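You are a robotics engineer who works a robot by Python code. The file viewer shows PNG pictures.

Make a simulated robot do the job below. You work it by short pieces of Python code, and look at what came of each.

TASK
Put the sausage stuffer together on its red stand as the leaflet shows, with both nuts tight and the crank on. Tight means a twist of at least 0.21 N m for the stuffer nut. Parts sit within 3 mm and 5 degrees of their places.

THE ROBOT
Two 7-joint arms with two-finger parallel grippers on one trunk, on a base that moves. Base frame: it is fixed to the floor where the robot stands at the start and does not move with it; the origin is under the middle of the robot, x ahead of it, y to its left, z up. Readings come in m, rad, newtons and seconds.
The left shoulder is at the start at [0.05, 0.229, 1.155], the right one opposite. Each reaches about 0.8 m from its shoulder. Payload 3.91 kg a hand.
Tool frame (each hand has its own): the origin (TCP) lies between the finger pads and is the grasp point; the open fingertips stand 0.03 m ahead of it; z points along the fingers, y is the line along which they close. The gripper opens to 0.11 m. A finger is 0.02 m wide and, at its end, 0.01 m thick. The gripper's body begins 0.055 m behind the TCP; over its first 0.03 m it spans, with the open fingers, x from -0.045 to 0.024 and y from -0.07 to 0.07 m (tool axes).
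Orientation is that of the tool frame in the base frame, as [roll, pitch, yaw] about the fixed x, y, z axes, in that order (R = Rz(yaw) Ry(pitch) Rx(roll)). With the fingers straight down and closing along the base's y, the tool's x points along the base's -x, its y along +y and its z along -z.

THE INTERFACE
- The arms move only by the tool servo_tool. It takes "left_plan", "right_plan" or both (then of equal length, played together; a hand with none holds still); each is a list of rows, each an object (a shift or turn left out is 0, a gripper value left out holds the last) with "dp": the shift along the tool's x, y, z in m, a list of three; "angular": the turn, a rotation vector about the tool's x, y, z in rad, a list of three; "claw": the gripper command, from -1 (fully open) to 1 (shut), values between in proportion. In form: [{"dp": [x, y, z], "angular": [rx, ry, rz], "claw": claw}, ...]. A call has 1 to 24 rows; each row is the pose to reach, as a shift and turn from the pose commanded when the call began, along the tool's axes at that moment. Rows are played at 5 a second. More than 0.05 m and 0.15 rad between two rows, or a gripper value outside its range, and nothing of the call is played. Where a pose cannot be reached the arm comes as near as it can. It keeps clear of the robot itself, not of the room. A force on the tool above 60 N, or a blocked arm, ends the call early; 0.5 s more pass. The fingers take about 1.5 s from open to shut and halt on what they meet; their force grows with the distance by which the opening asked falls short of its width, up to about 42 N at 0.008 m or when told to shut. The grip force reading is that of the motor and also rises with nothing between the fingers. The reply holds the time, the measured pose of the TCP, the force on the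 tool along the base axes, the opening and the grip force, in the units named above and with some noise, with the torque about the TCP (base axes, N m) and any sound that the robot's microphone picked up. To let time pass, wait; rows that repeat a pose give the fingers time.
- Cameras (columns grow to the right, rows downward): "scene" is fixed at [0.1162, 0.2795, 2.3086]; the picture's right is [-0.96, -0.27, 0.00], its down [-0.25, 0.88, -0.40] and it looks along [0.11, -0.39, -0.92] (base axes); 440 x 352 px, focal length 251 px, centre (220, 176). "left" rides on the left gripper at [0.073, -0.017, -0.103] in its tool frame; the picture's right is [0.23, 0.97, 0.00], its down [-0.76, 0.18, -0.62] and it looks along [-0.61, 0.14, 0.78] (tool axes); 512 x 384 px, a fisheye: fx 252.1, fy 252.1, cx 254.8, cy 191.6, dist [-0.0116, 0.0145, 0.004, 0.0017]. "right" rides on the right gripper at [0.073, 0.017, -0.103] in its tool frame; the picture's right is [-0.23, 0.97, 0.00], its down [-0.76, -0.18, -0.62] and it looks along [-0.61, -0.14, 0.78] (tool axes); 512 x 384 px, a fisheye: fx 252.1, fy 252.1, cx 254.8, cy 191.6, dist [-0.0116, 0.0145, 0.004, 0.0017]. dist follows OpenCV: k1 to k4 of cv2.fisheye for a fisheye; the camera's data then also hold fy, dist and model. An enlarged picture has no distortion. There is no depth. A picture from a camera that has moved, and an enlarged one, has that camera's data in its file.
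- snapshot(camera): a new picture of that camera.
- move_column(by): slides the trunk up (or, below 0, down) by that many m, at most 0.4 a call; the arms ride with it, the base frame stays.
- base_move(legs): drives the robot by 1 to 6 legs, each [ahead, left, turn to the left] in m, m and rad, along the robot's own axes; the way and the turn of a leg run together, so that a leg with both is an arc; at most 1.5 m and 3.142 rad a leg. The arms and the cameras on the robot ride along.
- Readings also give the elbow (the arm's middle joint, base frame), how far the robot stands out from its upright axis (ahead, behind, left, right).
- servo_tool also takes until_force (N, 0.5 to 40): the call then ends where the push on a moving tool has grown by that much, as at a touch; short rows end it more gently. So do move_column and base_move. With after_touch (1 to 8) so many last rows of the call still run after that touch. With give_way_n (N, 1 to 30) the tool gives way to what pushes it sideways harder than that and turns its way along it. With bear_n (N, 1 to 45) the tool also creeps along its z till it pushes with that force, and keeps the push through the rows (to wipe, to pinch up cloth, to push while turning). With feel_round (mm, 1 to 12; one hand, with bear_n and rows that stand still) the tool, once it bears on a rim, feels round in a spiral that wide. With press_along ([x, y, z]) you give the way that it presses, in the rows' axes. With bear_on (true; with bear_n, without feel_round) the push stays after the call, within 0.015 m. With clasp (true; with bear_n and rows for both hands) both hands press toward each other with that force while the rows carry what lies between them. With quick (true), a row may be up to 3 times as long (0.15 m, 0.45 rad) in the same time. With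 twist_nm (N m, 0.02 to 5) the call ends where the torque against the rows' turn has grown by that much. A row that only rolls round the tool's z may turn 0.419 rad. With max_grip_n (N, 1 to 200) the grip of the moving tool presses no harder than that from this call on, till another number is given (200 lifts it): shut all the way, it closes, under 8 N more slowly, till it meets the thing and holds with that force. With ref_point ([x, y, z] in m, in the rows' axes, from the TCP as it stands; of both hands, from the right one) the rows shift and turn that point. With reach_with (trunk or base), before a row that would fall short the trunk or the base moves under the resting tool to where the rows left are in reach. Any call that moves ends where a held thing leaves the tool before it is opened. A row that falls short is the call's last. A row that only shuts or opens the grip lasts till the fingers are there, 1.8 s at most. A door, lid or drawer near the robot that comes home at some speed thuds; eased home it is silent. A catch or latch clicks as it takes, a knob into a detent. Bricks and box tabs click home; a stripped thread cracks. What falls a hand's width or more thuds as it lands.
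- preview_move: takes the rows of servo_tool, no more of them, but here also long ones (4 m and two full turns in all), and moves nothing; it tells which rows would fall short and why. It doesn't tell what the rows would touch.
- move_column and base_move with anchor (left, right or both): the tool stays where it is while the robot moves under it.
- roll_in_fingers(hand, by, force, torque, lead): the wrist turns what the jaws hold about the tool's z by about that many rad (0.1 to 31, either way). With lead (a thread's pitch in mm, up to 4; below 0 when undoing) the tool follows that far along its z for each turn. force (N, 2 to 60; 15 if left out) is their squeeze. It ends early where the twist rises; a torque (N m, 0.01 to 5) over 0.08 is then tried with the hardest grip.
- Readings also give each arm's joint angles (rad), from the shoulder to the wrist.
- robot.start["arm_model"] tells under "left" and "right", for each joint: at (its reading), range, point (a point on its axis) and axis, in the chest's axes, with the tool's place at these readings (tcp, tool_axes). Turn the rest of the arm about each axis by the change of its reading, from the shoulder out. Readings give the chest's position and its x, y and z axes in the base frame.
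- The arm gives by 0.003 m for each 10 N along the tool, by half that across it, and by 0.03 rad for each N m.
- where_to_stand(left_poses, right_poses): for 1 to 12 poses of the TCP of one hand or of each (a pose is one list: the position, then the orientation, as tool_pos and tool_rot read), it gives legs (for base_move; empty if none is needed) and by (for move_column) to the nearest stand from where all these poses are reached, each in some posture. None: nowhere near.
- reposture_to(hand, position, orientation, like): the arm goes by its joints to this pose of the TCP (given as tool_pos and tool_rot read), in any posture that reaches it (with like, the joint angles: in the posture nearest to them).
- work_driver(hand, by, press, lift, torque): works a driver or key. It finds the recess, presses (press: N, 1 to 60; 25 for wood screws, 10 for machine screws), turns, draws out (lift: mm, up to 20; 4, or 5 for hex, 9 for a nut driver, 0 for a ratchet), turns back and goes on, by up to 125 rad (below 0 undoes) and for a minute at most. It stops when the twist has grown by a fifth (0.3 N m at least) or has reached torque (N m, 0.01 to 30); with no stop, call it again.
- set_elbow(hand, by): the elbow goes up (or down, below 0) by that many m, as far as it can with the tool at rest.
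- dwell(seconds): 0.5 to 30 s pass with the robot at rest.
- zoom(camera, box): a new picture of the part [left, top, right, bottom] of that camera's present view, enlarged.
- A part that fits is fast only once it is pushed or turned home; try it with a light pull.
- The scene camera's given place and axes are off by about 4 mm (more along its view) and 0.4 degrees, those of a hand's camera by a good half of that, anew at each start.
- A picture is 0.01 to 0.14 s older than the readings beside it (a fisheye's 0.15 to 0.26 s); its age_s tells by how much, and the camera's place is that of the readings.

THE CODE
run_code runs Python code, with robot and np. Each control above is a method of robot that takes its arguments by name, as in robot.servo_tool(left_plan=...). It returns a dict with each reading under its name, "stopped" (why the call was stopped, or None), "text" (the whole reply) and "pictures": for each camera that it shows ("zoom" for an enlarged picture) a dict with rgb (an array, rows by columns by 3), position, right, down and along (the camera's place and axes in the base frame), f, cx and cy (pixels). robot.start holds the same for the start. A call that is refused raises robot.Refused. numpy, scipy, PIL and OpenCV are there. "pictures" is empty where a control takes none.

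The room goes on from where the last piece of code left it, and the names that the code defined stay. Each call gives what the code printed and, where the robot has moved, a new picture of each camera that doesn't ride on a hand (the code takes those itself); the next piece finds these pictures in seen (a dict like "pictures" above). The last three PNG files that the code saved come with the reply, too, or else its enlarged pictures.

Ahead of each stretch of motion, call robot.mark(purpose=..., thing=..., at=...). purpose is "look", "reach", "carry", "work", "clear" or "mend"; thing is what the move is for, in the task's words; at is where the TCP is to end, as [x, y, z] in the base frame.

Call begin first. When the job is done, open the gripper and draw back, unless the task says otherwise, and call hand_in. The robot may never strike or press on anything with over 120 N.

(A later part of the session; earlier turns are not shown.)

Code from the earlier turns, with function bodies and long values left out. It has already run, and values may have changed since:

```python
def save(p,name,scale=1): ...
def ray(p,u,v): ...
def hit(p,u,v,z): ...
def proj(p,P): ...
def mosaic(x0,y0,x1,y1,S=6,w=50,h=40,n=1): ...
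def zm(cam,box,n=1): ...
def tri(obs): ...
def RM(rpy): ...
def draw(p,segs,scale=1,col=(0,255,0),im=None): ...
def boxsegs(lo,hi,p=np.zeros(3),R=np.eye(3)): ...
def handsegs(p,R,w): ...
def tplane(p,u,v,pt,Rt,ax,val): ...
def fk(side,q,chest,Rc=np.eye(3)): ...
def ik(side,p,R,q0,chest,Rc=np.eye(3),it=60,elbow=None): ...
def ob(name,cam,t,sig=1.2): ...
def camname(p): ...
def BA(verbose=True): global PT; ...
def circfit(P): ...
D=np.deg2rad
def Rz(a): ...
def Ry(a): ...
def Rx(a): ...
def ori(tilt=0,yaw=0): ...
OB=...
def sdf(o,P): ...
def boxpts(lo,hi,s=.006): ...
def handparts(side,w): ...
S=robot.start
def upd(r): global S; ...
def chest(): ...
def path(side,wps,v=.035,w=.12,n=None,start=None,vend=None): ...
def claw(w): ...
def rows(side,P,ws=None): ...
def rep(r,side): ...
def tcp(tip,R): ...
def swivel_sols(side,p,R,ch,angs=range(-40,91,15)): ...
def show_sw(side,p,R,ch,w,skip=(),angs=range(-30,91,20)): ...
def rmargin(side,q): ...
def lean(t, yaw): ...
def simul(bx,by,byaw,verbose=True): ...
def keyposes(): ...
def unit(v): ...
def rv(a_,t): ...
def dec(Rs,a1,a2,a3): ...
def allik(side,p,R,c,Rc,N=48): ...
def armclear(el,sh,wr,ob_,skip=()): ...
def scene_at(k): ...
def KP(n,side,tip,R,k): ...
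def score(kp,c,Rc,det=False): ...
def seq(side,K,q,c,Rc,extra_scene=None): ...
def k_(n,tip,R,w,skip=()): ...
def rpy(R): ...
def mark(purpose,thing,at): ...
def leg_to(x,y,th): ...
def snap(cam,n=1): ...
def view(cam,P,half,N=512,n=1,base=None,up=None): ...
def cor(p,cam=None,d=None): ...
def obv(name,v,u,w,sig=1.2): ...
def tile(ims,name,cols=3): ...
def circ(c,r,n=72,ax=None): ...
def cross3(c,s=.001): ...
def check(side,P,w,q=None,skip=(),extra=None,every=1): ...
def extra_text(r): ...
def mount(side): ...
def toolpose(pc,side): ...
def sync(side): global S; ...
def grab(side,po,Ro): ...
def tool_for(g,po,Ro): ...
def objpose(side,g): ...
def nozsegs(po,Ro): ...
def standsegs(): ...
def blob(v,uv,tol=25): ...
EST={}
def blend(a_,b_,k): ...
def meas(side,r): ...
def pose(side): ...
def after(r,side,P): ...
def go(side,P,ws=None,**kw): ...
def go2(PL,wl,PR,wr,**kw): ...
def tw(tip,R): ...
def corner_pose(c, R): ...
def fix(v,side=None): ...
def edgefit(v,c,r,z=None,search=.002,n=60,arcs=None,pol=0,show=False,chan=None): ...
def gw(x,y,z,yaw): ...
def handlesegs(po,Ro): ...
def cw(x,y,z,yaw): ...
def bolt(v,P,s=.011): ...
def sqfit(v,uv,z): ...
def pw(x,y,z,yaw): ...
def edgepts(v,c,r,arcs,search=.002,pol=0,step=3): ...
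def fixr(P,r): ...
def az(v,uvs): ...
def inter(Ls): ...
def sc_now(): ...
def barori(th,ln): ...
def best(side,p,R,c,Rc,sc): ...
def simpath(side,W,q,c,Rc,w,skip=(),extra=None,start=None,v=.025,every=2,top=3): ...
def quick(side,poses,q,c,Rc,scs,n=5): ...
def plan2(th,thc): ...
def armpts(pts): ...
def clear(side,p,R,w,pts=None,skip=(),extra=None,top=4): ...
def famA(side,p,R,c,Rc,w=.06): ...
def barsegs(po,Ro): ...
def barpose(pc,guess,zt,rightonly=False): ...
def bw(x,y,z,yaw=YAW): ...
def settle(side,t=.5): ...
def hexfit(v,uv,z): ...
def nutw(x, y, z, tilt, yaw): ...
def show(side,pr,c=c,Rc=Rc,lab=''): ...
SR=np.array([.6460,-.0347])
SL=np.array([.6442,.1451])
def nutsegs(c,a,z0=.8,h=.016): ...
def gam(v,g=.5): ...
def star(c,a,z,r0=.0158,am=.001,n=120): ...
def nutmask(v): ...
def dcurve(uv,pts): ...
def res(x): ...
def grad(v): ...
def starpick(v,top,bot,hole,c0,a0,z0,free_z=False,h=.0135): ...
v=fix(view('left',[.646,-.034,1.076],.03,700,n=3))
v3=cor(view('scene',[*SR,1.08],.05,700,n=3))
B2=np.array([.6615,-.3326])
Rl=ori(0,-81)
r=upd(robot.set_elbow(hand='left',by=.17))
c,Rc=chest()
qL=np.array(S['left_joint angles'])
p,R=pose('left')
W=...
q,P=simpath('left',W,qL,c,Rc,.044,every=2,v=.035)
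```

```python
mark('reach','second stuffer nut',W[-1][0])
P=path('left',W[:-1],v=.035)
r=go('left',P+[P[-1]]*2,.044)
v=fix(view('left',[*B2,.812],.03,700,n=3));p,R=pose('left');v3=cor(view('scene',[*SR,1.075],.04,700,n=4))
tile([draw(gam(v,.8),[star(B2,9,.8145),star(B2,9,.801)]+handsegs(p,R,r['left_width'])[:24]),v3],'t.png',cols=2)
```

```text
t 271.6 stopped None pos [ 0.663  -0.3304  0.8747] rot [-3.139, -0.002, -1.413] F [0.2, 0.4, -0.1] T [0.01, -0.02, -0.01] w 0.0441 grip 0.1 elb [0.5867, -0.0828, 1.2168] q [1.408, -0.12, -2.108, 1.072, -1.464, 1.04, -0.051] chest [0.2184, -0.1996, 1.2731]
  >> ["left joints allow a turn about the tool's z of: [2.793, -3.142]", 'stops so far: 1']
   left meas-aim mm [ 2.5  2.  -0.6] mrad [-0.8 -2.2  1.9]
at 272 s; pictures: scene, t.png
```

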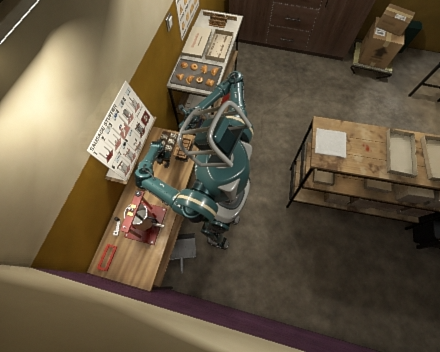

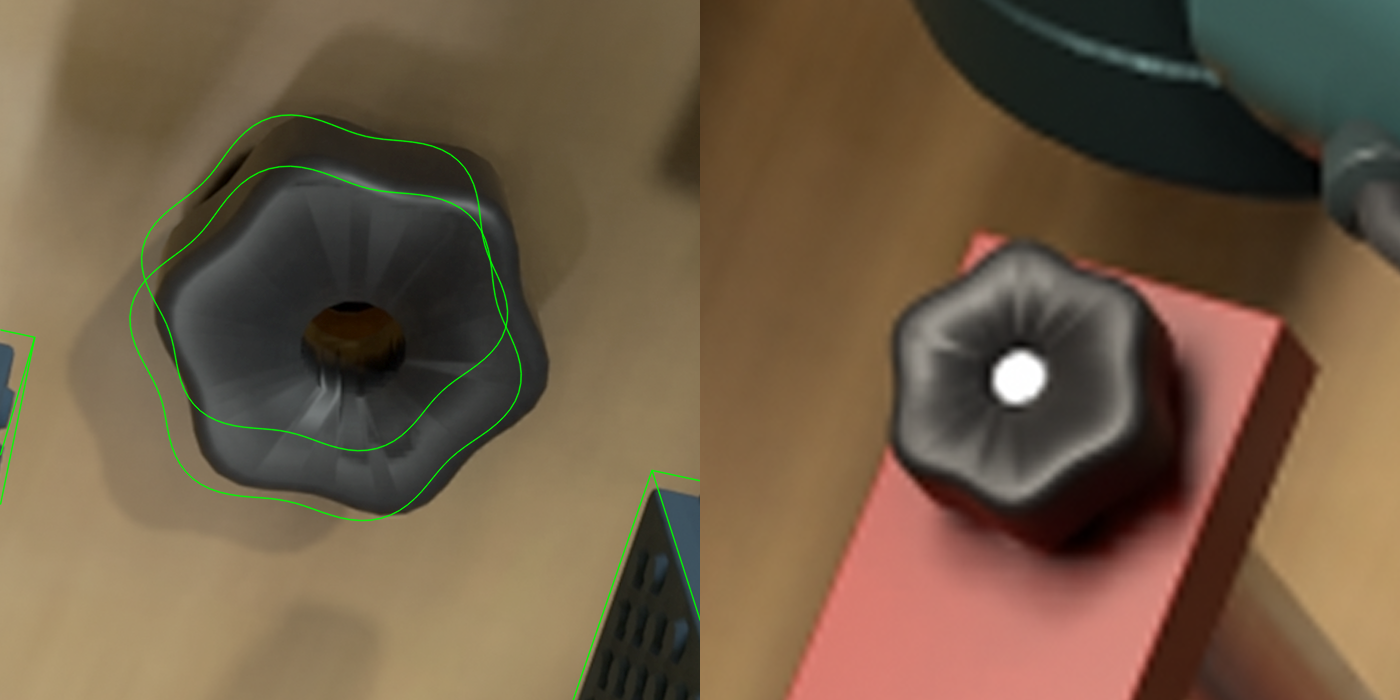

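```python
top=[(155,308),(170,362),(195,432),(222,478),(305,490),(380,514),(412,510),(480,440),(535,404),(548,365)]
bot=[(315,116),(278,128),(405,140),(465,147),(490,168)]
x=starpick(v,top,bot,(354,345),B2,9,.7998);x2=starpick(v,top,bot,(354,345),B2,9,.801,True)
B=x[:2]/1000;print(B)
assert np.linalg.norm(B-B2)<.005
W1=[tw([*B,.822],Rl),tw([*B,.8042],Rl)]
mark('reach','second stuffer nut',W1[-1][0])
P=path('left',W1,v=.016)
r=go('left',P+[P[-1]]*2,[.044]*(len(P)+1)+[0])
v=fix(view('left',[*B,.812],.03,700,n=3));p,R=pose('left')
tile([gam(v,.7),draw(gam(v,.7),[star(B,9,.8145),star(B,9,.801),circ([*B,.8145],.0042)]+handsegs(p,R,r['left_width'])[:24])],'t.png',cols=2)
```

```text
[ 659.37 -333.18    9.76  799.8 ] [ 0.1  1.3  0.6  0.6  3.2  0.3  1.2  4.9  0.5  1.1  2.5  4.2  1.7  0.3  0.8 -1.6  1.8  0. ]
[ 659.2  -332.83    9.81  798.91] [ 0.9  2.2  1.6  1.6  2.4  0.7  0.2  4.   1.5  2.1  1.3  3.1  0.7  0.8  0.4 -1.7  1.7 -0. ]
[ 0.6594 -0.3332]
t 273.6 stopped None pos [ 0.6586 -0.3348  0.8337] rot [-3.139, -0.002, -1.413] F [-0.2, -0.4, -0.4] T [0.01, -0.01, 0.04] w 0.0273 grip 42.1 elb [0.5784, -0.0938, 1.1834] q [1.307, -0.169, -2.136, 0.949, -1.489, 1.0, -0.089] chest [0.2184, -0.1996, 1.2731]
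  >> ["left joints allow a turn about the tool's z of: [2.793, -3.142]", 'stops so far: 1']
   left meas-aim mm [-0.8 -1.1 -0.5] mrad [-0.4 -2.3  1.5]
at 274 s; pictures: scene, t.png
```

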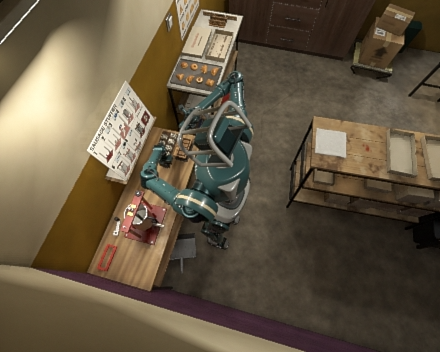

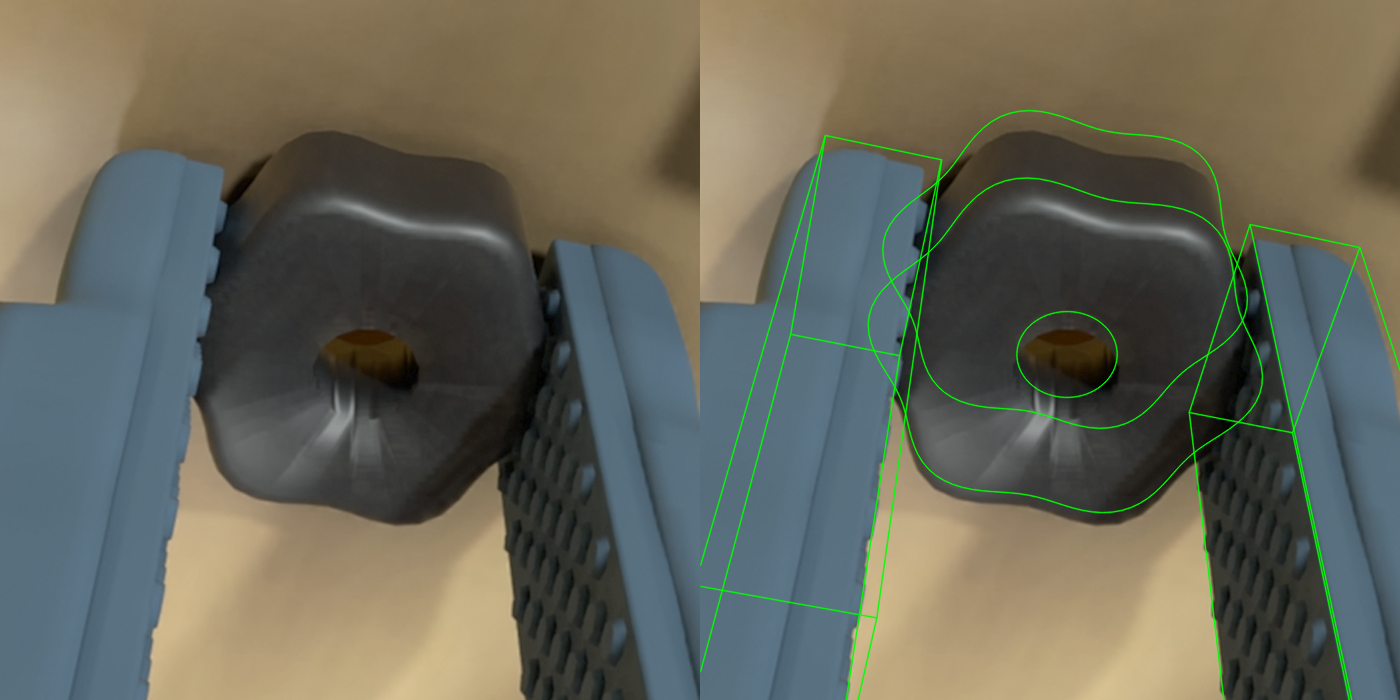

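```python
top=[(215,462),(243,494),(320,505),(390,523),(418,523),(450,503),(480,472),(203,425)]
bot=[(330,131),(300,137),(280,153),(395,151),(435,155),(480,162),(505,180)]
for fz in(False,True):
    x=starpick(v,top,bot,(366,373),B,9,.7998,fz);p,R=pose('left');print(R.T@(np.r_[x[:2],x[3]]/1000-p)*1000)
c,Rc=chest();qL=np.array(S['left_joint angles']);R3=ori(0,-81)
W3=[tw([B[0]-.006,B[1]+.01,.90],Rl),tw([.638,-.17,1.085],Rl),tw([.64,.0,1.14],Rl),tw([.643,.11,1.135],R3),tw([*SL,1.126],R3)]
q,P=simpath('left',W3,qL,c,Rc,.028,every=2,skip=['nutB'],v=.04,extra=np.array([[0,0,.036],[.017,0,.036],[-.017,0,.036]]));print(len(P),np.round(q,2))
```

```text
[ 658.57 -330.89    8.28  799.8 ] [ 0.6  1.5  0.8  1.   0.4  1.5  0.3  2.4  0.5  0.5  1.4  0.5  1.7  1.7  1.1 -1.  -1.3  0. ]
[-2.731   0.1374 34.207 ]
[ 658.6  -330.98    8.23  799.96] [ 0.8  1.3  0.5  1.2  0.1  1.7  0.6  2.2  0.7  0.7  1.6  0.7  1.6  1.5  0.8 -0.9 -1.2  0. ]
[-2.6406  0.1191 34.0456]
0 [ 0.658 -0.333  0.85 ] e0 m0.25 j2 [ 0.58 -0.09  1.2 ] [(14, 'load', 'table'), (29, 'wrist', 'shelf'), (35, 'load', 'board')] (57, 'fore', 'shelf')
2 [ 0.654 -0.325  0.922] e0 m0.34 j2 [ 0.6  -0.06  1.25] [(30, 'body', 'shelf'), (37, 'cam', 'shelf'), (41, 'wrist', 'leaf')] (66, 'fore', 'leaf')
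4 [ 0.648 -0.299  0.99 ] e0 m0.47 j2 [ 0.61 -0.03  1.3 ] [(36, 'body', 'shelf'), (44, 'body', 'leaf'), (47, 'wrist', 'leaf')] (71, 'fore', 'leaf')
6 [ 0.642 -0.248  1.054] e0 m0.59 j3 [0.6  0.03 1.34] [(50, 'body', 'leaf'), (53, 'wrist', 'leaf'), (56, 'cam', 'leaf')] (77, 'fore', 'leaf')
8 [ 0.638 -0.187  1.105] e0 m0.61 j3 [0.59 0.1  1.37] [(54, 'body', 'leaf'), (57, 'wrist', 'leaf'), (60, 'cam', 'leaf')] (82, 'fore', 'leaf')
10 [ 0.638 -0.123  1.139] e0 m0.53 j4 [0.56 0.16 1.38] [(54, 'body', 'leaf'), (57, 'wrist', 'leaf'), (58, 'load', 'nutR')] (85, 'fore', 'leaf')
12 [ 0.639 -0.048  1.164] e0 m0.47 j4 [0.51 0.22 1.38] [(44, 'load', 'nutR'), (45, 'load', 'studR'), (50, 'finger', 'nutR')] (110, 'fore', 'leaf')
14 [0.641 0.028 1.17 ] e0 m0.42 j6 [0.47 0.27 1.35] [(25, 'load', 'spindle'), (32, 'finger', 'spindle'), (58, 'load', 'nutR')] (77, 'elbow', 'wallL')
16 [0.643 0.104 1.165] e0 m0.33 j6 [0.42 0.3  1.32] [(31, 'load', 'spindle'), (41, 'finger', 'spindle'), (46, 'elbow', 'wallL')] (46, 'elbow', 'wallL')
18 [0.644 0.145 1.156] e0 m0.30 j6 [0.4  0.31 1.3 ] [(36, 'elbow', 'wallL'), (36, 'load', 'studL'), (43, 'finger', 'studL')] (36, 'elbow', 'wallL')
19 [ 2.23  1.44 -2.04  1.97 -1.43  1.71 -0.75]
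at 274 s; pictures: none, as the robot has not moved
```

```python
gN=np.array([-.0027,.0001,.0341])
W3[-1]=(np.r_[SL,1.122]-R3@gN,R3)
mark('carry','second stuffer nut',np.r_[SL,1.072]-R3@gN)
P=path('left',W3,v=.04)
r=go('left',P+[P[-1]]*3,0)
r=settle('left')
b=snap('left');save(b,'l.png',2)
p,R=pose('left');nb=p+R@gN
v=fix(view('left',[*SL,1.085],.03,700,n=3))
tile([gam(v,.8),draw(gam(v,.8),[star(nb,9,nb[2]+.0135),star(nb,9,nb[2]),circ([*SL,1.0835],.0031),circ([*SL,1.067],.004)])],'t.png',cols=2)
```

```text
t 277.9 stopped None pos [0.6454 0.1401 1.1584] rot [-3.141, 0.003, -1.415] F [-0.8, -0.4, -0.8] T [-0.01, -0.02, 0.0] w 0.0273 grip 42.1 elb [0.4002, 0.311, 1.3024] q [2.178, 1.429, -1.988, 1.962, -1.426, 1.712, -0.735] chest [0.218, -0.2, 1.274]
  >> ["left joints allow a turn about the tool's z of: [2.269, -3.665]", 'stops so far: 1']
   left meas-aim mm [ 1.5 -2.1  2.3] mrad [ 3.3  0.7 -0.2]
  meas-EST [ 0.9 -1.6  1.5] [ 2.1  0.5 -0.1] F [0.2, 0.1, 0.2]
at 278 s; pictures: scene, l.png, t.png
```

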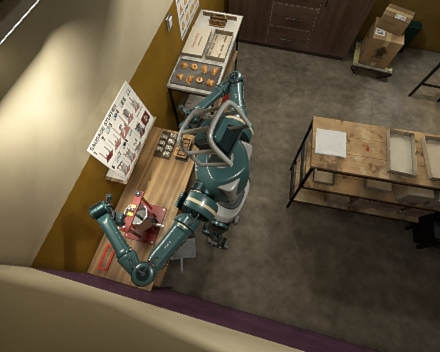

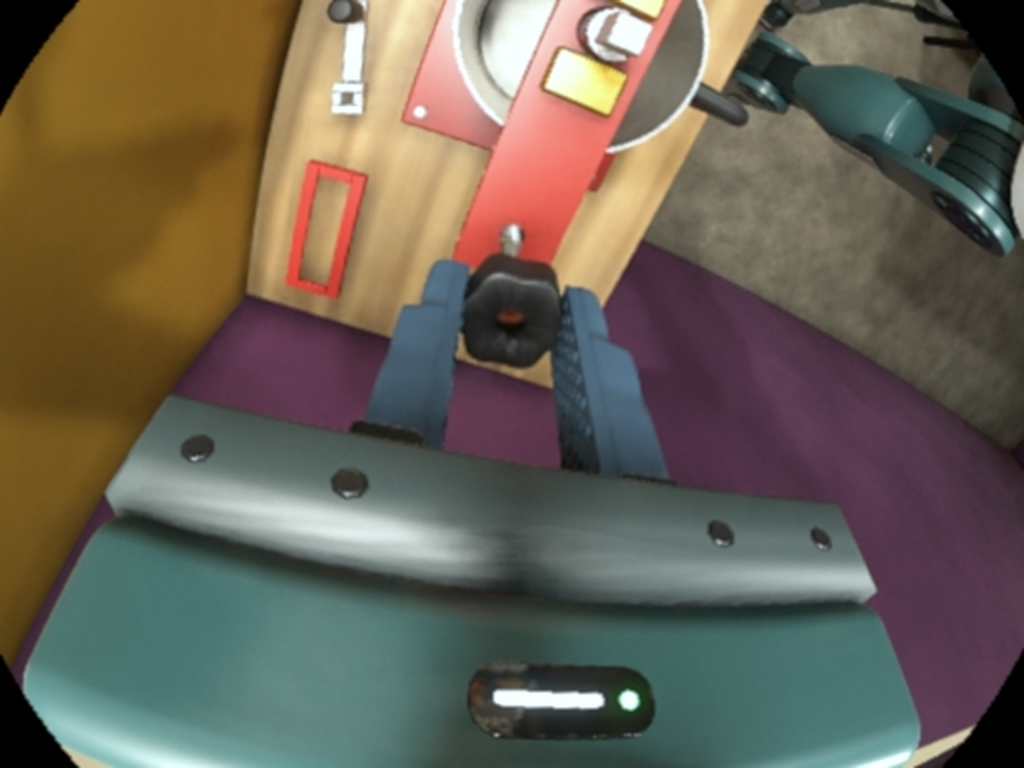

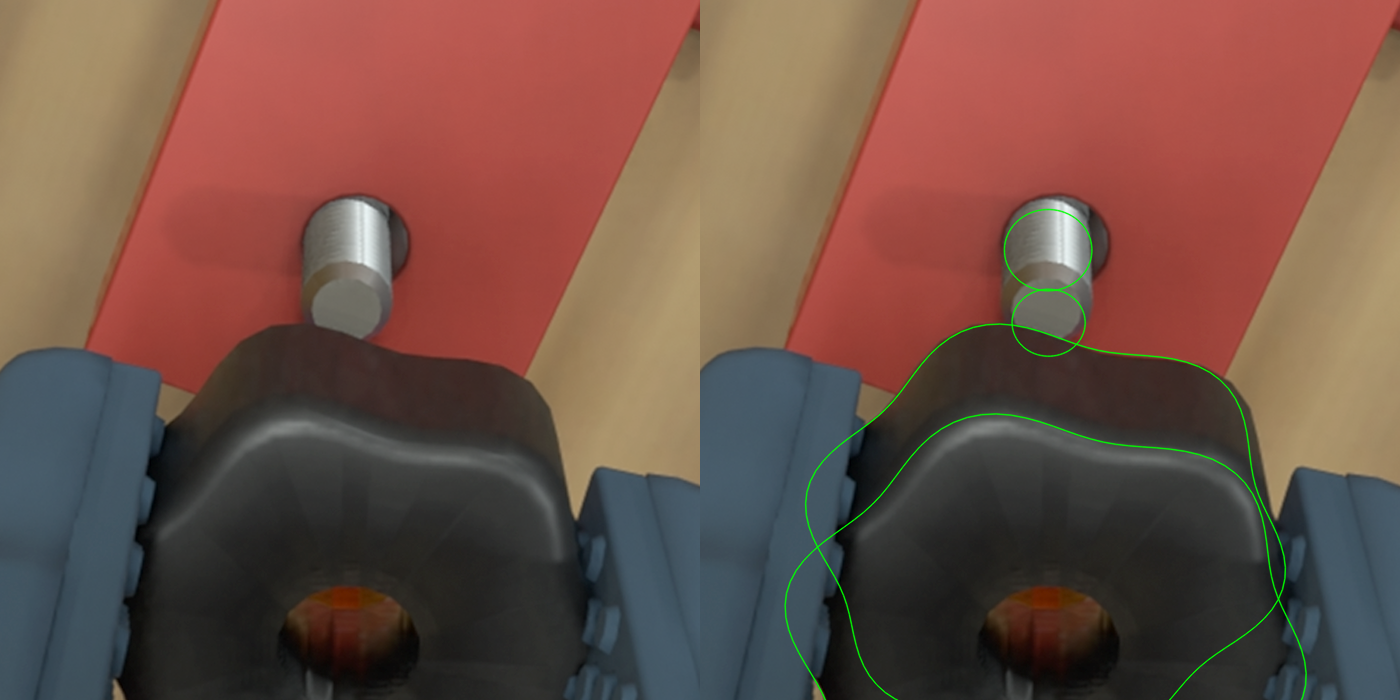

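```python
p,R=pose('left');m=meas('left',S);EST['left']=blend((p,R),m,.6)
T=np.array([.6444,.1447,1.0845]);tp=T-R3@gN
P=path('left',[(tp+[0,0,.015],R3),(tp,R3)],v=.014)
r=go('left',P+[P[-1]],0)
p,R=pose('left')
r=go('left',[(p,R)]*3,0,bear_n=7,feel_round=4)
p,R=pose('left');nb=p+R@gN;print('nut bottom',nb,r.get('left_mean force'))
v=fix(view('left',nb+[0,0,.005],.03,700,n=3));v3=cor(view('scene',[*SL,1.085],.05,700,n=3))
tile([gam(v,.6),v3],'t.png',cols=2)
```

```text
t 279.8 stopped None pos [0.6455 0.143  1.1175] rot [3.14, 0.003, -1.415] F [0.4, 0.5, -1.1] T [0.02, -0.01, -0.02] w 0.0273 grip 42.1 elb [0.3968, 0.3135, 1.2939] q [2.093, 1.456, -2.023, 1.986, -1.492, 1.611, -0.742] chest [0.218, -0.2, 1.2741]
  >> ["left joints allow a turn about the tool's z of: [2.269, -3.665]", 'stops so far: 1']
   left meas-aim mm [ 0.9  0.8 -0.1] mrad [3.3 2.  0.4]
t 285.0 stopped stopped in row 3 (left hand): it sank and bears again, or is held from two sides; the commanded pose is now the measured one pos [0.6446 0.1445 1.1044] rot [3.139, -0.005, -1.416] F [-1.5, -1.6, -0.3] T [-0.01, -0.06, 0.02] w 0.0273 grip 41.7 elb [0.3974, 0.3124, 1.2892] q [2.053, 1.468, -2.021, 1.986, -1.51, 1.576, -0.756] chest [0.2177, -0.2002, 1.2739]
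  >> ["left joints allow a turn about the tool's z of: [2.094, -3.665]", 'the left tool went since the first touch: [-0.0008, 0.0018, -0.0108]', 'stops so far: 1', 'stopped in row 3 (left hand): it sank and bears again, or is held from two sides; the commanded pose is now the measured one']
   left meas-aim mm [ -0.7   2.2 -14.1] mrad [-6.6  0.2 -3.8]
nut bottom [0.644  0.147  1.0703] [0.07, -0.14, 4.81]
at 285 s; pictures: scene, t.png
```

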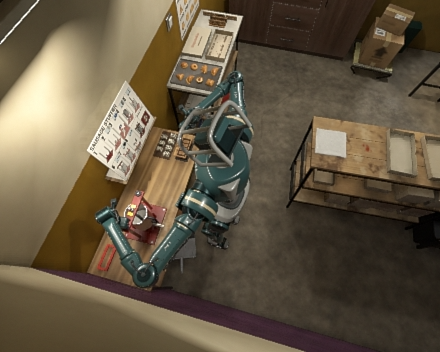

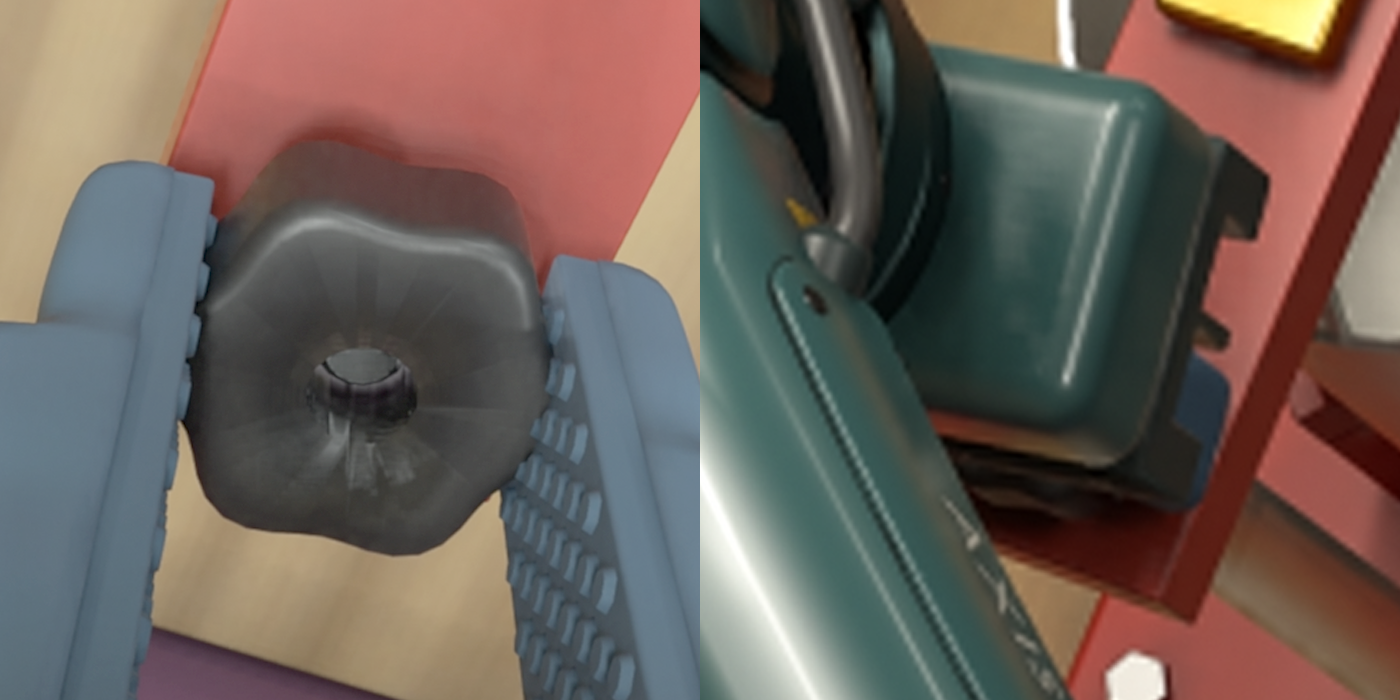

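```python
p,R=pose('left')
mark('work','second stuffer nut',p-[0,0,.004])
r=upd(robot.roll_in_fingers(hand='left',by=28,force=15,torque=.32,lead=1.25));rep(r,'left');print(r['text'][-260:]);EST['left']=meas('left',r)
p,R=pose('left')
v=fix(view('left',[*SL,1.076],.03,700,n=3));v3=cor(view('scene',[*SL,1.08],.05,700,n=3))
tile([gam(v,.6),v3],'t.png',cols=2)
```

```text
t 343.9 stopped None pos [0.6444 0.1435 1.1005] rot [-3.136, -0.003, 3.118] F [-0.8, 0.0, -0.6] T [0.0, -0.04, -0.01] w 0.0428 grip 0.0 elb [0.3982, 0.3116, 1.2442] q [0.768, 1.421, -0.654, 1.984, -1.614, 1.721, -2.501] chest [0.216, -0.1997, 1.278]
0.008]
robot x, y, heading: [0.2217, -0.1989, -0.15]
stands out: [0.423, 0.295, 0.598, 0.573]
chest position: [0.216, -0.1997, 1.278]
chest axes: [[0.9883, -0.1524, 0.0], [0.1524, 0.9883, 0.0], [0.0, 0.0, 1.0]]
stops so far: 1
fingers rolled: 17.453
strokes: 7
at 344 s; pictures: scene, t.png
```

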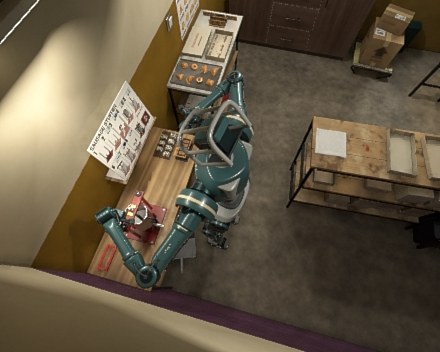

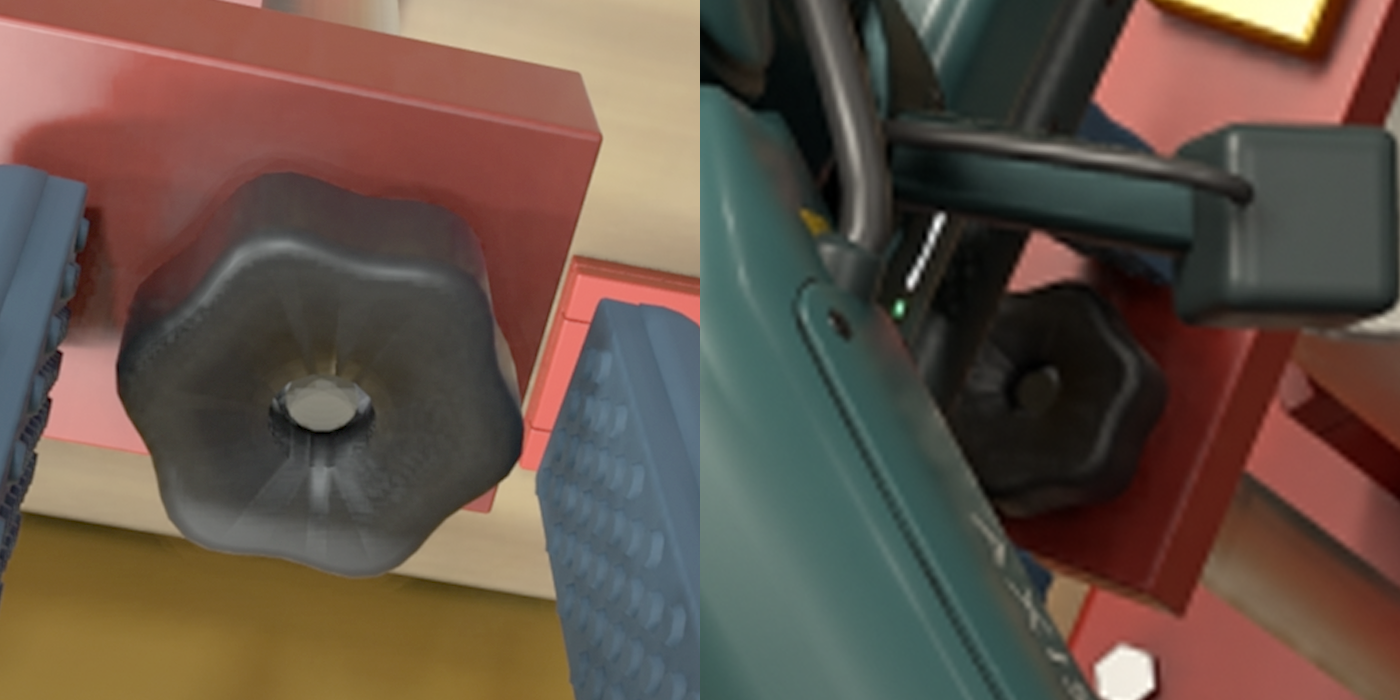

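```python
p,R=pose('left')
mark('work','second stuffer nut',p-[0,0,.001])
r=upd(robot.roll_in_fingers(hand='left',by=22,force=15,torque=.32,lead=.6));rep(r,'left');print(r['text'][-260:]);EST['left']=meas('left',r)
p,R=pose('left')
v=fix(view('left',[*SL,1.076],.03,700,n=3));v3=cor(view('scene',[*SL,1.08],.05,700,n=3))
tile([gam(v,.6),v3],'t.png',cols=2)
b=snap('left');save(b,'l.png',2)
```

```text
t 388.4 stopped the twist at the wrist rose to the torque asked for pos [0.6439 0.1433 1.0986] rot [3.136, -0.006, -0.918] F [0.5, 0.3, -0.5] T [-0.03, 0.02, 0.01] w 0.043 grip 0.1 elb [0.3999, 0.3101, 1.2383] q [0.654, 1.398, -0.529, 1.988, -1.635, 1.744, -0.255] chest [0.216, -0.1997, 1.278]
out: [0.461, 0.295, 0.598, 0.573]
chest position: [0.216, -0.1997, 1.278]
chest axes: [[0.9883, -0.1524, 0.0], [0.1524, 0.9883, 0.0], [0.0, 0.0, 1.0]]
stops so far: 1
fingers rolled: 8.116
strokes: 5
stopped: the twist at the wrist rose to the torque asked for
at 388 s; pictures: scene, t.png, l.png
```

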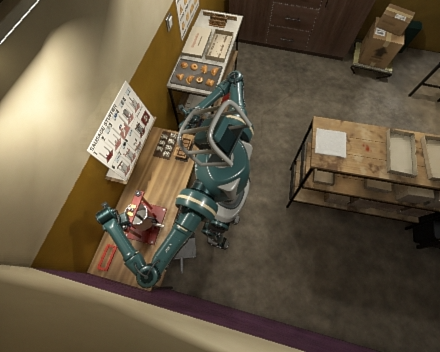

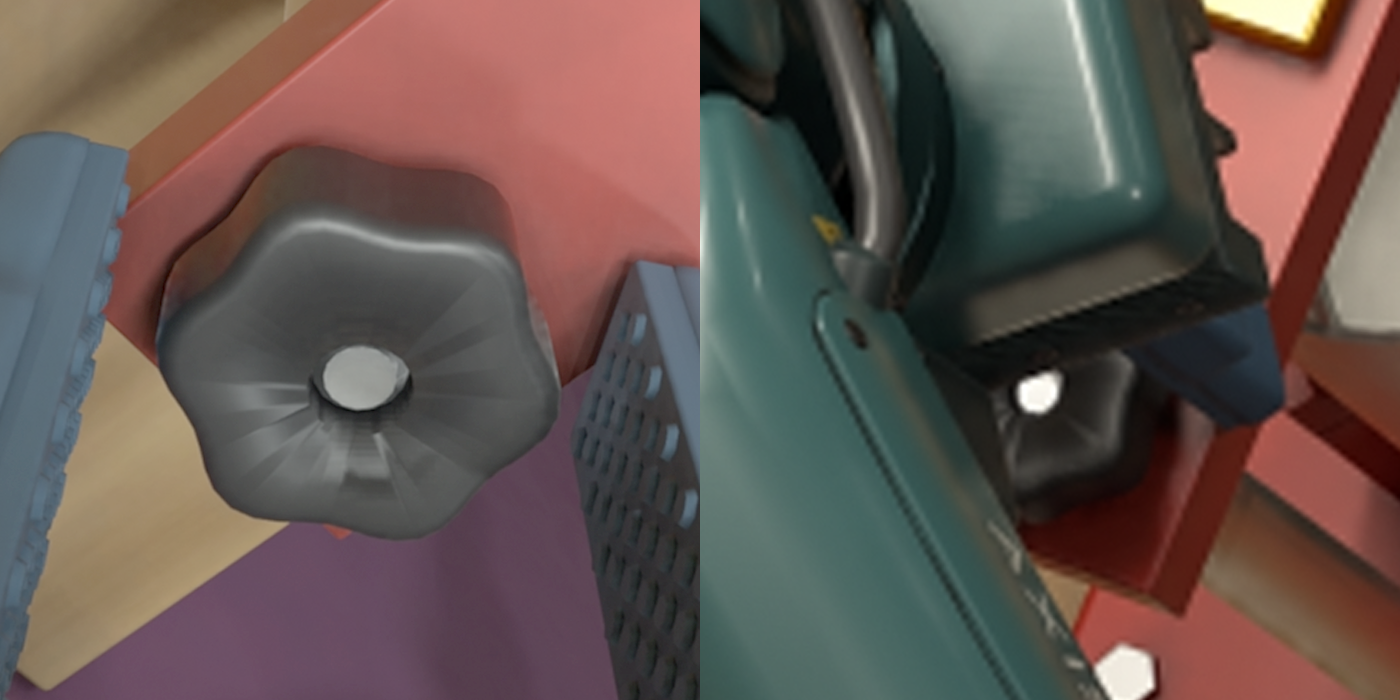

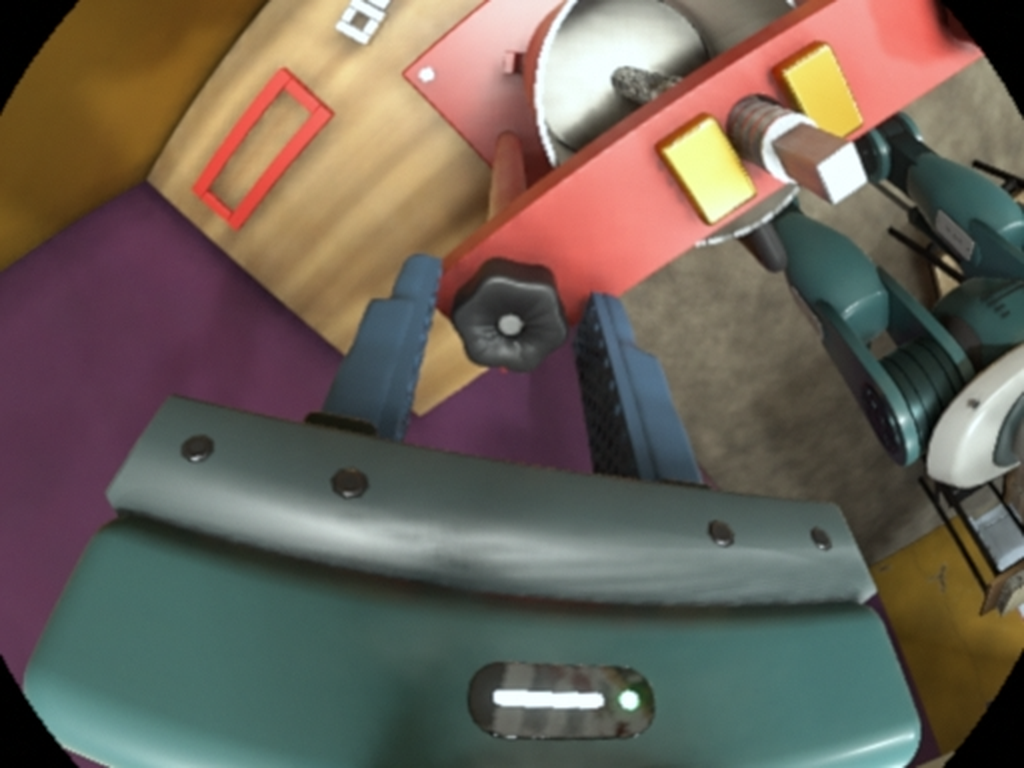

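```python
OB.pop('nutB');OB['nutL']=('c',np.array([.644,.144]),.017,1.067,1.084)
vq=fix(view('left',[.6455,.0554,1.095],.025,600,n=3))
vc=cor(view('scene',[.80,.125,.82],.07,600,n=4))
vh=fix(view('left',[.79,.1633,.815],.03,600,n=3))
tile([vq,vc,vh],'t.png')
vl=view('scene',[.79,-.40,1.12],.13,900,n=4,up=[.5,0,1]);save(vl,'a.png')
```

```text
at 388 s; pictures: t.png, a.png
```

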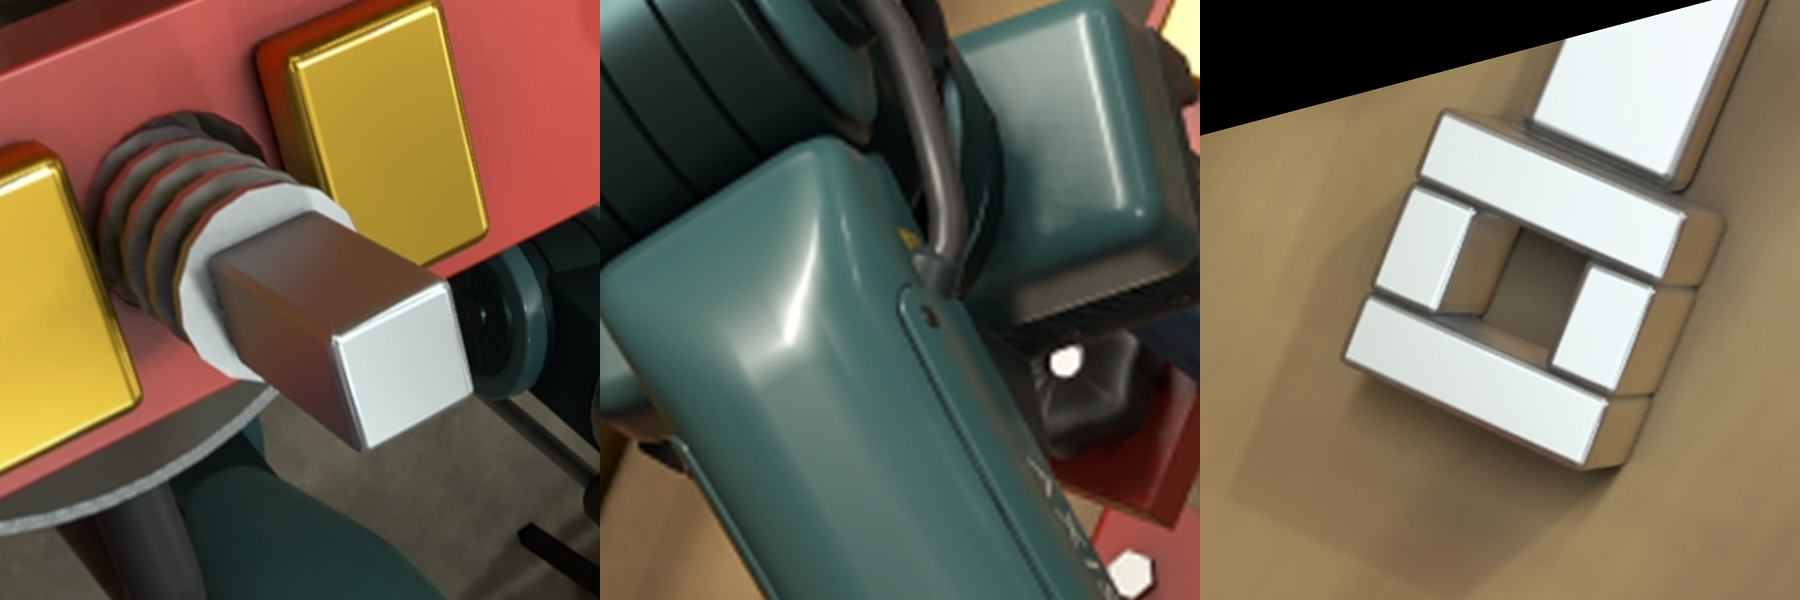

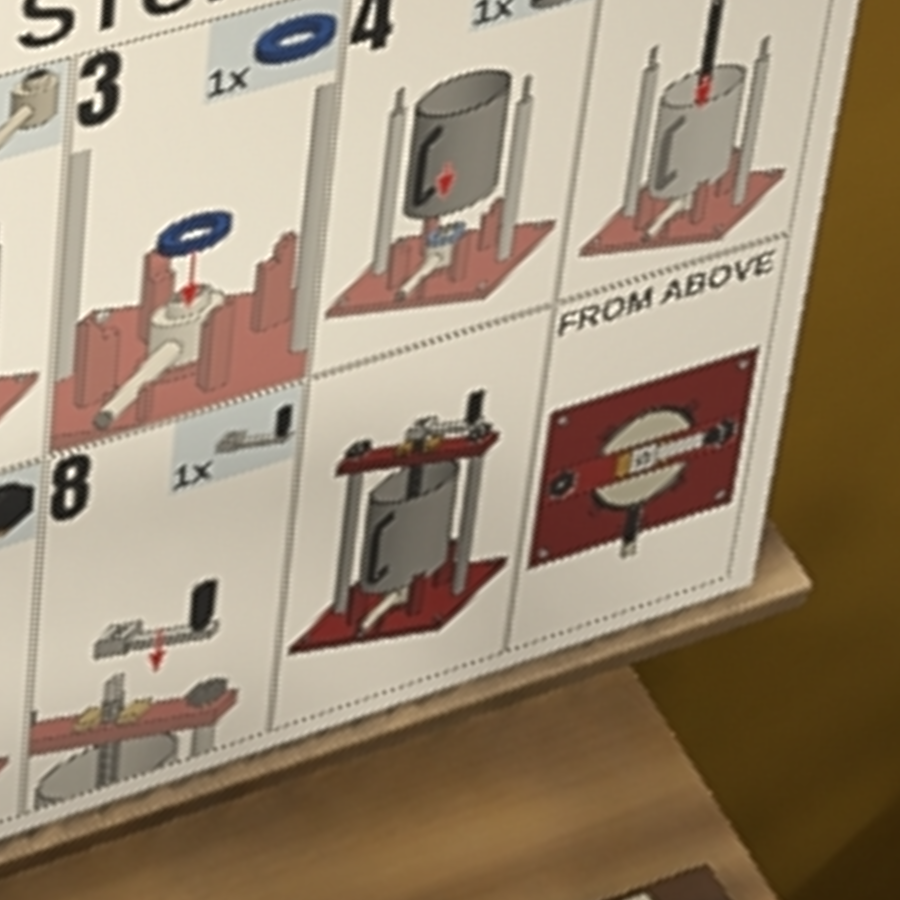

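```python
for z in(1.108,1.106): print('square',sqfit(vq,[(333,337),(449,280),(473,394),(362,452)],z))
print('bar dir',[np.degrees(np.arctan2(*(hit(vq,*a,1.066)-hit(vq,*b_,1.066))[[1,0]])) for a,b_ in(((0,498),(598,210)),((0,78),(215,0)))])
for z in(.819,.817):
    print('hub',sqfit(vh,[(1447-1200,110),(1688-1200,210),(1585-1200,466),(1341-1200,358)],z))
    print('hole',sqfit(vh,[(1477-1200,208),(1591-1200,260),(1549-1200,364),(1434-1200,313)],z))
# hub height from a vertical edge
top=hit(vh,1688-1200,210,.819)
for z in(.80,.801,.803):print(z,hit(vh,1726-1200,218,z)-top)
a0=hit(vh,1532-1200,121,.815);a1=hit(vh,1565-1200,40,.815);a2=hit(vh,1672-1200,178,.815);a3=hit(vh,1740-1200,0,.815);print(a0,a2,np.linalg.norm(a0-a2),np.degrees(np.arctan2(*(a3-a2)[[1,0]])))
```

```text
square (array([0.6429, 0.0548, 1.108 ]), np.float64(-0.09357071479351395), array([0.0105, 0.0104, 0.0105, 0.0103]))
square (array([0.6416, 0.0538, 1.106 ]), np.float64(-0.09357071479362504), array([0.0107, 0.0106, 0.0107, 0.0106]))
bar dir [np.float64(89.88322346971641), np.float64(88.90252898212736)]
hub (array([0.7887, 0.161 , 0.819 ]), np.float64(14.335502458275679), array([0.0265, 0.0271, 0.0273, 0.027 ]))
hole (array([0.7888, 0.1611, 0.819 ]), np.float64(14.052312972259017), array([0.0128, 0.0111, 0.0129, 0.0113]))
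hub (array([0.7892, 0.1613, 0.817 ]), np.float64(14.335502458275668), array([0.0267, 0.0273, 0.0275, 0.0271]))
hole (array([0.7893, 0.1614, 0.817 ]), np.float64(14.052312972259037), array([0.0128, 0.0111, 0.0129, 0.0114]))
0.8 [ 0.0002  0.0005 -0.019 ]
0.801 [-0.      0.0004 -0.018 ]
0.803 [-0.0004  0.0002 -0.016 ]
[0.7981 0.1474 0.815 ] [0.7832 0.1434 0.815 ] 0.015468977689890508 -74.22754083107505
at 388 s; pictures: none, as the robot has not moved
```

```python
c,Rc=chest();qL=np.array(S['left_joint angles']);p,R=pose('left')
H=np.array([.7893,.162]);HY=-75.7
OB['frame']=('b',[.72,.22,.8],[.81,.37,.81])
def hubw(x,y,z,tilt,yaw):
    R=ori(tilt,yaw);f=Rz(D(yaw))@[1,0,0];return corner_pose(np.array([x,y,z+.002])-f*.004,R)
for tl in(30,22):
    print('tilt',tl)
    show('left',hubw(*H,.801,tl,HY),c,Rc,'crank');show('left',hubw(.6455,.0554,1.083,tl,-89),c,Rc,'place')
    W=[(p+[0,0,.035],R),hubw(.735,.175,1.06,tl*.6,-68),hubw(.775,.17,.93,tl,HY),hubw(*H,.84,tl,HY),hubw(*H,.801,tl,HY)]
    q,P=simpath('left',W,qL,c,Rc,.045,every=2,v=.035,skip=['crank']);print(np.round(q,2))
    print(robot.preview_move(left_plan=rows('left',W))['text'])
```

```text
tilt 30
crank A [((0.51, 0.13, 1.07), 0.23), ((0.49, 0.16, 1.08), 0.56), ((0.55, 0.08, 1.1), 0.12), ((0.49, 0.2, 1.11), 0.58), ((0.57, 0.08, 1.14), 0.58), ((0.51, 0.21, 1.15), 0.58), ((0.58, 0.1, 1.17), 0.17), ((0.55, 0.19, 1.19), 0.11)]
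crank B [((0.51, 0.13, 1.07), 0.48), ((0.52, 0.11, 1.08), 0.44), ((0.49, 0.17, 1.08), 0.58), ((0.55, 0.08, 1.1), 0.46), ((0.49, 0.2, 1.11), 0.58), ((0.57, 0.08, 1.14), 0.58), ((0.51, 0.21, 1.15), 0.58), ((0.58, 0.1, 1.17), 0.17)]
place A [((0.42, 0.25, 1.11), 0.09), ((0.39, 0.3, 1.2), 0.45), ((0.39, 0.32, 1.3), 0.13), ((0.57, -0.12, 1.36), 0.03), ((0.4, 0.28, 1.42), 0.48), ((0.54, -0.07, 1.45), 0.15), ((0.43, 0.21, 1.49), 0.13)]
place B [((0.42, 0.25, 1.11), 0.09), ((0.4, 0.3, 1.18), 0.38), ((0.39, 0.32, 1.26), 0.55), ((0.39, 0.31, 1.32), 0.55), ((0.39, 0.3, 1.38), 0.52), ((0.4, 0.28, 1.42), 0.34), ((0.41, 0.25, 1.45), 0.13), ((0.52, -0.02, 1.49), 0.16)]
0 [0.644 0.144 1.117] e0 m0.20 j6 [0.4  0.31 1.24] [(6, 'finger', 'nutL'), (17, 'finger', 'studL'), (19, 'finger', 'barP')] (39, 'elbow', 'wallL')
2 [0.667 0.154 1.126] e0 m0.28 j6 [0.4  0.31 1.24] [(12, 'finger', 'nutL'), (12, 'finger', 'studL'), (28, 'finger', 'barP')] (38, 'elbow', 'wallL')
4 [0.729 0.178 1.098] e0 m0.39 j6 [0.42 0.3  1.21] [(33, 'finger', 'barP'), (37, 'finger', 'nutL'), (48, 'finger', 'studL')] (53, 'elbow', 'wallL')
6 [0.754 0.18  1.045] e0 m0.50 j6 [0.43 0.28 1.19] [(44, 'body', 'barP'), (48, 'body', 'nutL'), (49, 'finger', 'barP')] (65, 'elbow', 'wallL')
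8 [0.771 0.18  0.972] e0 m0.60 j6 [0.45 0.26 1.15] [(43, 'body', 'wall'), (50, 'body', 'barP'), (52, 'cam', 'wall')] (87, 'elbow', 'wallL')
10 [0.784 0.174 0.905] e0 m0.67 j6 [0.47 0.23 1.13] [(29, 'body', 'wall'), (39, 'cam', 'wall'), (40, 'finger', 'wall')] (62, 'fore', 'barP')
12 [0.787 0.172 0.844] e0 m0.64 j4 [0.49 0.2  1.11] [(14, 'finger', 'plate'), (27, 'body', 'wall'), (36, 'cam', 'wall')] (41, 'fore', 'barP')
13 [0.787 0.172 0.834] e0 m0.58 j4 [0.49 0.19 1.11] [(13, 'finger', 'plate'), (27, 'body', 'wall'), (35, 'finger', 'frame')] (36, 'fore', 'barP')
[ 0.69  0.74 -0.57  0.61 -1.61  1.26 -1.69]
every row is in reach
tilt 22
crank A [((0.5, 0.11, 1.06), 0.11), ((0.49, 0.16, 1.07), 0.57), ((0.55, 0.05, 1.09), 0.22), ((0.49, 0.2, 1.12), 0.71), ((0.58, 0.05, 1.14), 0.56), ((0.51, 0.22, 1.16), 0.71), ((0.59, 0.07, 1.19), 0.22), ((0.55, 0.19, 1.21), 0.12)]
crank B [((0.5, 0.11, 1.06), 0.46), ((0.49, 0.14, 1.07), 0.53), ((0.49, 0.17, 1.08), 0.63), ((0.49, 0.19, 1.1), 0.71), ((0.5, 0.21, 1.13), 0.71), ((0.51, 0.22, 1.16), 0.71), ((0.53, 0.21, 1.18), 0.49)]
place A [((0.43, 0.26, 1.13), 0.09), ((0.41, 0.3, 1.2), 0.39), ((0.4, 0.31, 1.29), 0.51), ((0.4, 0.3, 1.35), 0.51), ((0.41, 0.27, 1.43), 0.43), ((0.42, 0.24, 1.46), 0.29), ((0.43, 0.21, 1.49), 0.14)]
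place B [((0.43, 0.26, 1.13), 0.09), ((0.41, 0.29, 1.18), 0.31), ((0.41, 0.31, 1.25), 0.51), ((0.4, 0.31, 1.31), 0.3), ((0.4, 0.3, 1.35), 0.51), ((0.41, 0.28, 1.41), 0.5), ((0.42, 0.25, 1.45), 0.36), ((0.52, -0.08, 1.47), 0.16), ((0.43, 0.21, 1.49), 0.07)]
0 [0.644 0.144 1.116] e0 m0.21 j6 [0.4  0.31 1.24] [(6, 'finger', 'nutL'), (17, 'finger', 'studL'), (18, 'finger', 'barP')] (39, 'elbow', 'wallL')
2 [0.67  0.155 1.125] e0 m0.24 j6 [0.41 0.31 1.23] [(11, 'finger', 'nutL'), (11, 'finger', 'studL'), (27, 'finger', 'barP')] (42, 'elbow', 'wallL')
4 [0.735 0.176 1.093] e0 m0.32 j6 [0.44 0.29 1.2 ] [(35, 'finger', 'barP'), (40, 'finger', 'nutL'), (52, 'finger', 'studL')] (61, 'elbow', 'wallL')
6 [0.758 0.176 1.037] e0 m0.44 j6 [0.45 0.28 1.18] [(41, 'body', 'barP'), (47, 'body', 'nutL'), (51, 'finger', 'barP')] (73, 'elbow', 'wallL')
8 [0.773 0.176 0.967] e0 m0.57 j6 [0.45 0.26 1.15] [(38, 'body', 'wall'), (45, 'cam', 'wall'), (51, 'body', 'barP')] (78, 'fore', 'nutL')
10 [0.786 0.17  0.903] e0 m0.66 j6 [0.47 0.23 1.13] [(26, 'body', 'wall'), (33, 'cam', 'wall'), (38, 'finger', 'wall')] (46, 'fore', 'barP')
12 [0.788 0.168 0.844] e0 m0.75 j6 [0.48 0.2  1.11] [(14, 'finger', 'plate'), (23, 'body', 'wall'), (29, 'fore', 'barP')] (29, 'fore', 'barP')
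13 [0.788 0.168 0.835] e0 m0.71 j4 [0.49 0.2  1.11] [(13, 'finger', 'plate'), (23, 'body', 'wall'), (26, 'fore', 'barP')] (26, 'fore', 'barP')
[ 0.67  0.76 -0.62  0.74 -1.75  1.24 -1.52]
every row is in reach
at 388 s; pictures: scene
```

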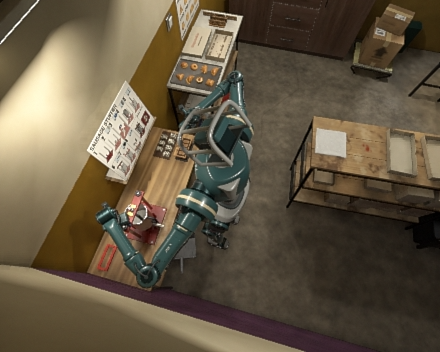

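```python
TL=31
W=[(p+[0.002,0,.04],R),hubw(.738,.177,1.065,18,-68),hubw(.777,.172,.93,TL,HY),hubw(H[0],H[1]+.004,.845,TL,HY)]
mark('reach','crank',hubw(*H,.801,TL,HY)[0])
P=path('left',W,v=.033)
r=go('left',P+[P[-1]]*3,.045)
check('left',[P[-1]],.045)
b=snap('left');save(b,'l.png',2)
p,R=pose('left')
vh=fix(view('left',[*H,.815],.03,700,n=3));vk=fix(view('left',[.80,.125,.82],.065,700,n=2))
def hubsegs(c,a,z0=.801): return boxsegs([-.0135,-.0135,0],[.0135,.0135,.018],np.array([c[0],c[1],z0]),Rz(D(a)))
tile([draw(vh,hubsegs(H,HY)),vk],'t.png',cols=2)
```

```text
t 391.7 stopped None pos [0.7864 0.1785 0.8758] rot [3.137, -0.54, -1.318] F [-0.1, -0.8, 0.1] T [-0.02, 0.02, 0.01] w 0.0451 grip 0.0 elb [0.4788, 0.2186, 1.1206] q [0.649, 0.848, -0.564, 0.812, -1.573, 1.311, -1.573] chest [0.216, -0.1997, 1.278]
  >> ["left joints allow a turn about the tool's z of: [1.396, -4.538]", 'stops so far: 1']
   left meas-aim mm [ 0.1  0.7 -1.7] mrad [0.5 4.1 1.7]
0 [0.787 0.177 0.878] e0 m0.70 j6 elb [0.48 0.22 1.12] [(27, 'body', 'wall'), (27, 'finger', 'crank'), (37, 'cam', 'wall')]
at 392 s; pictures: scene, l.png, t.png
```

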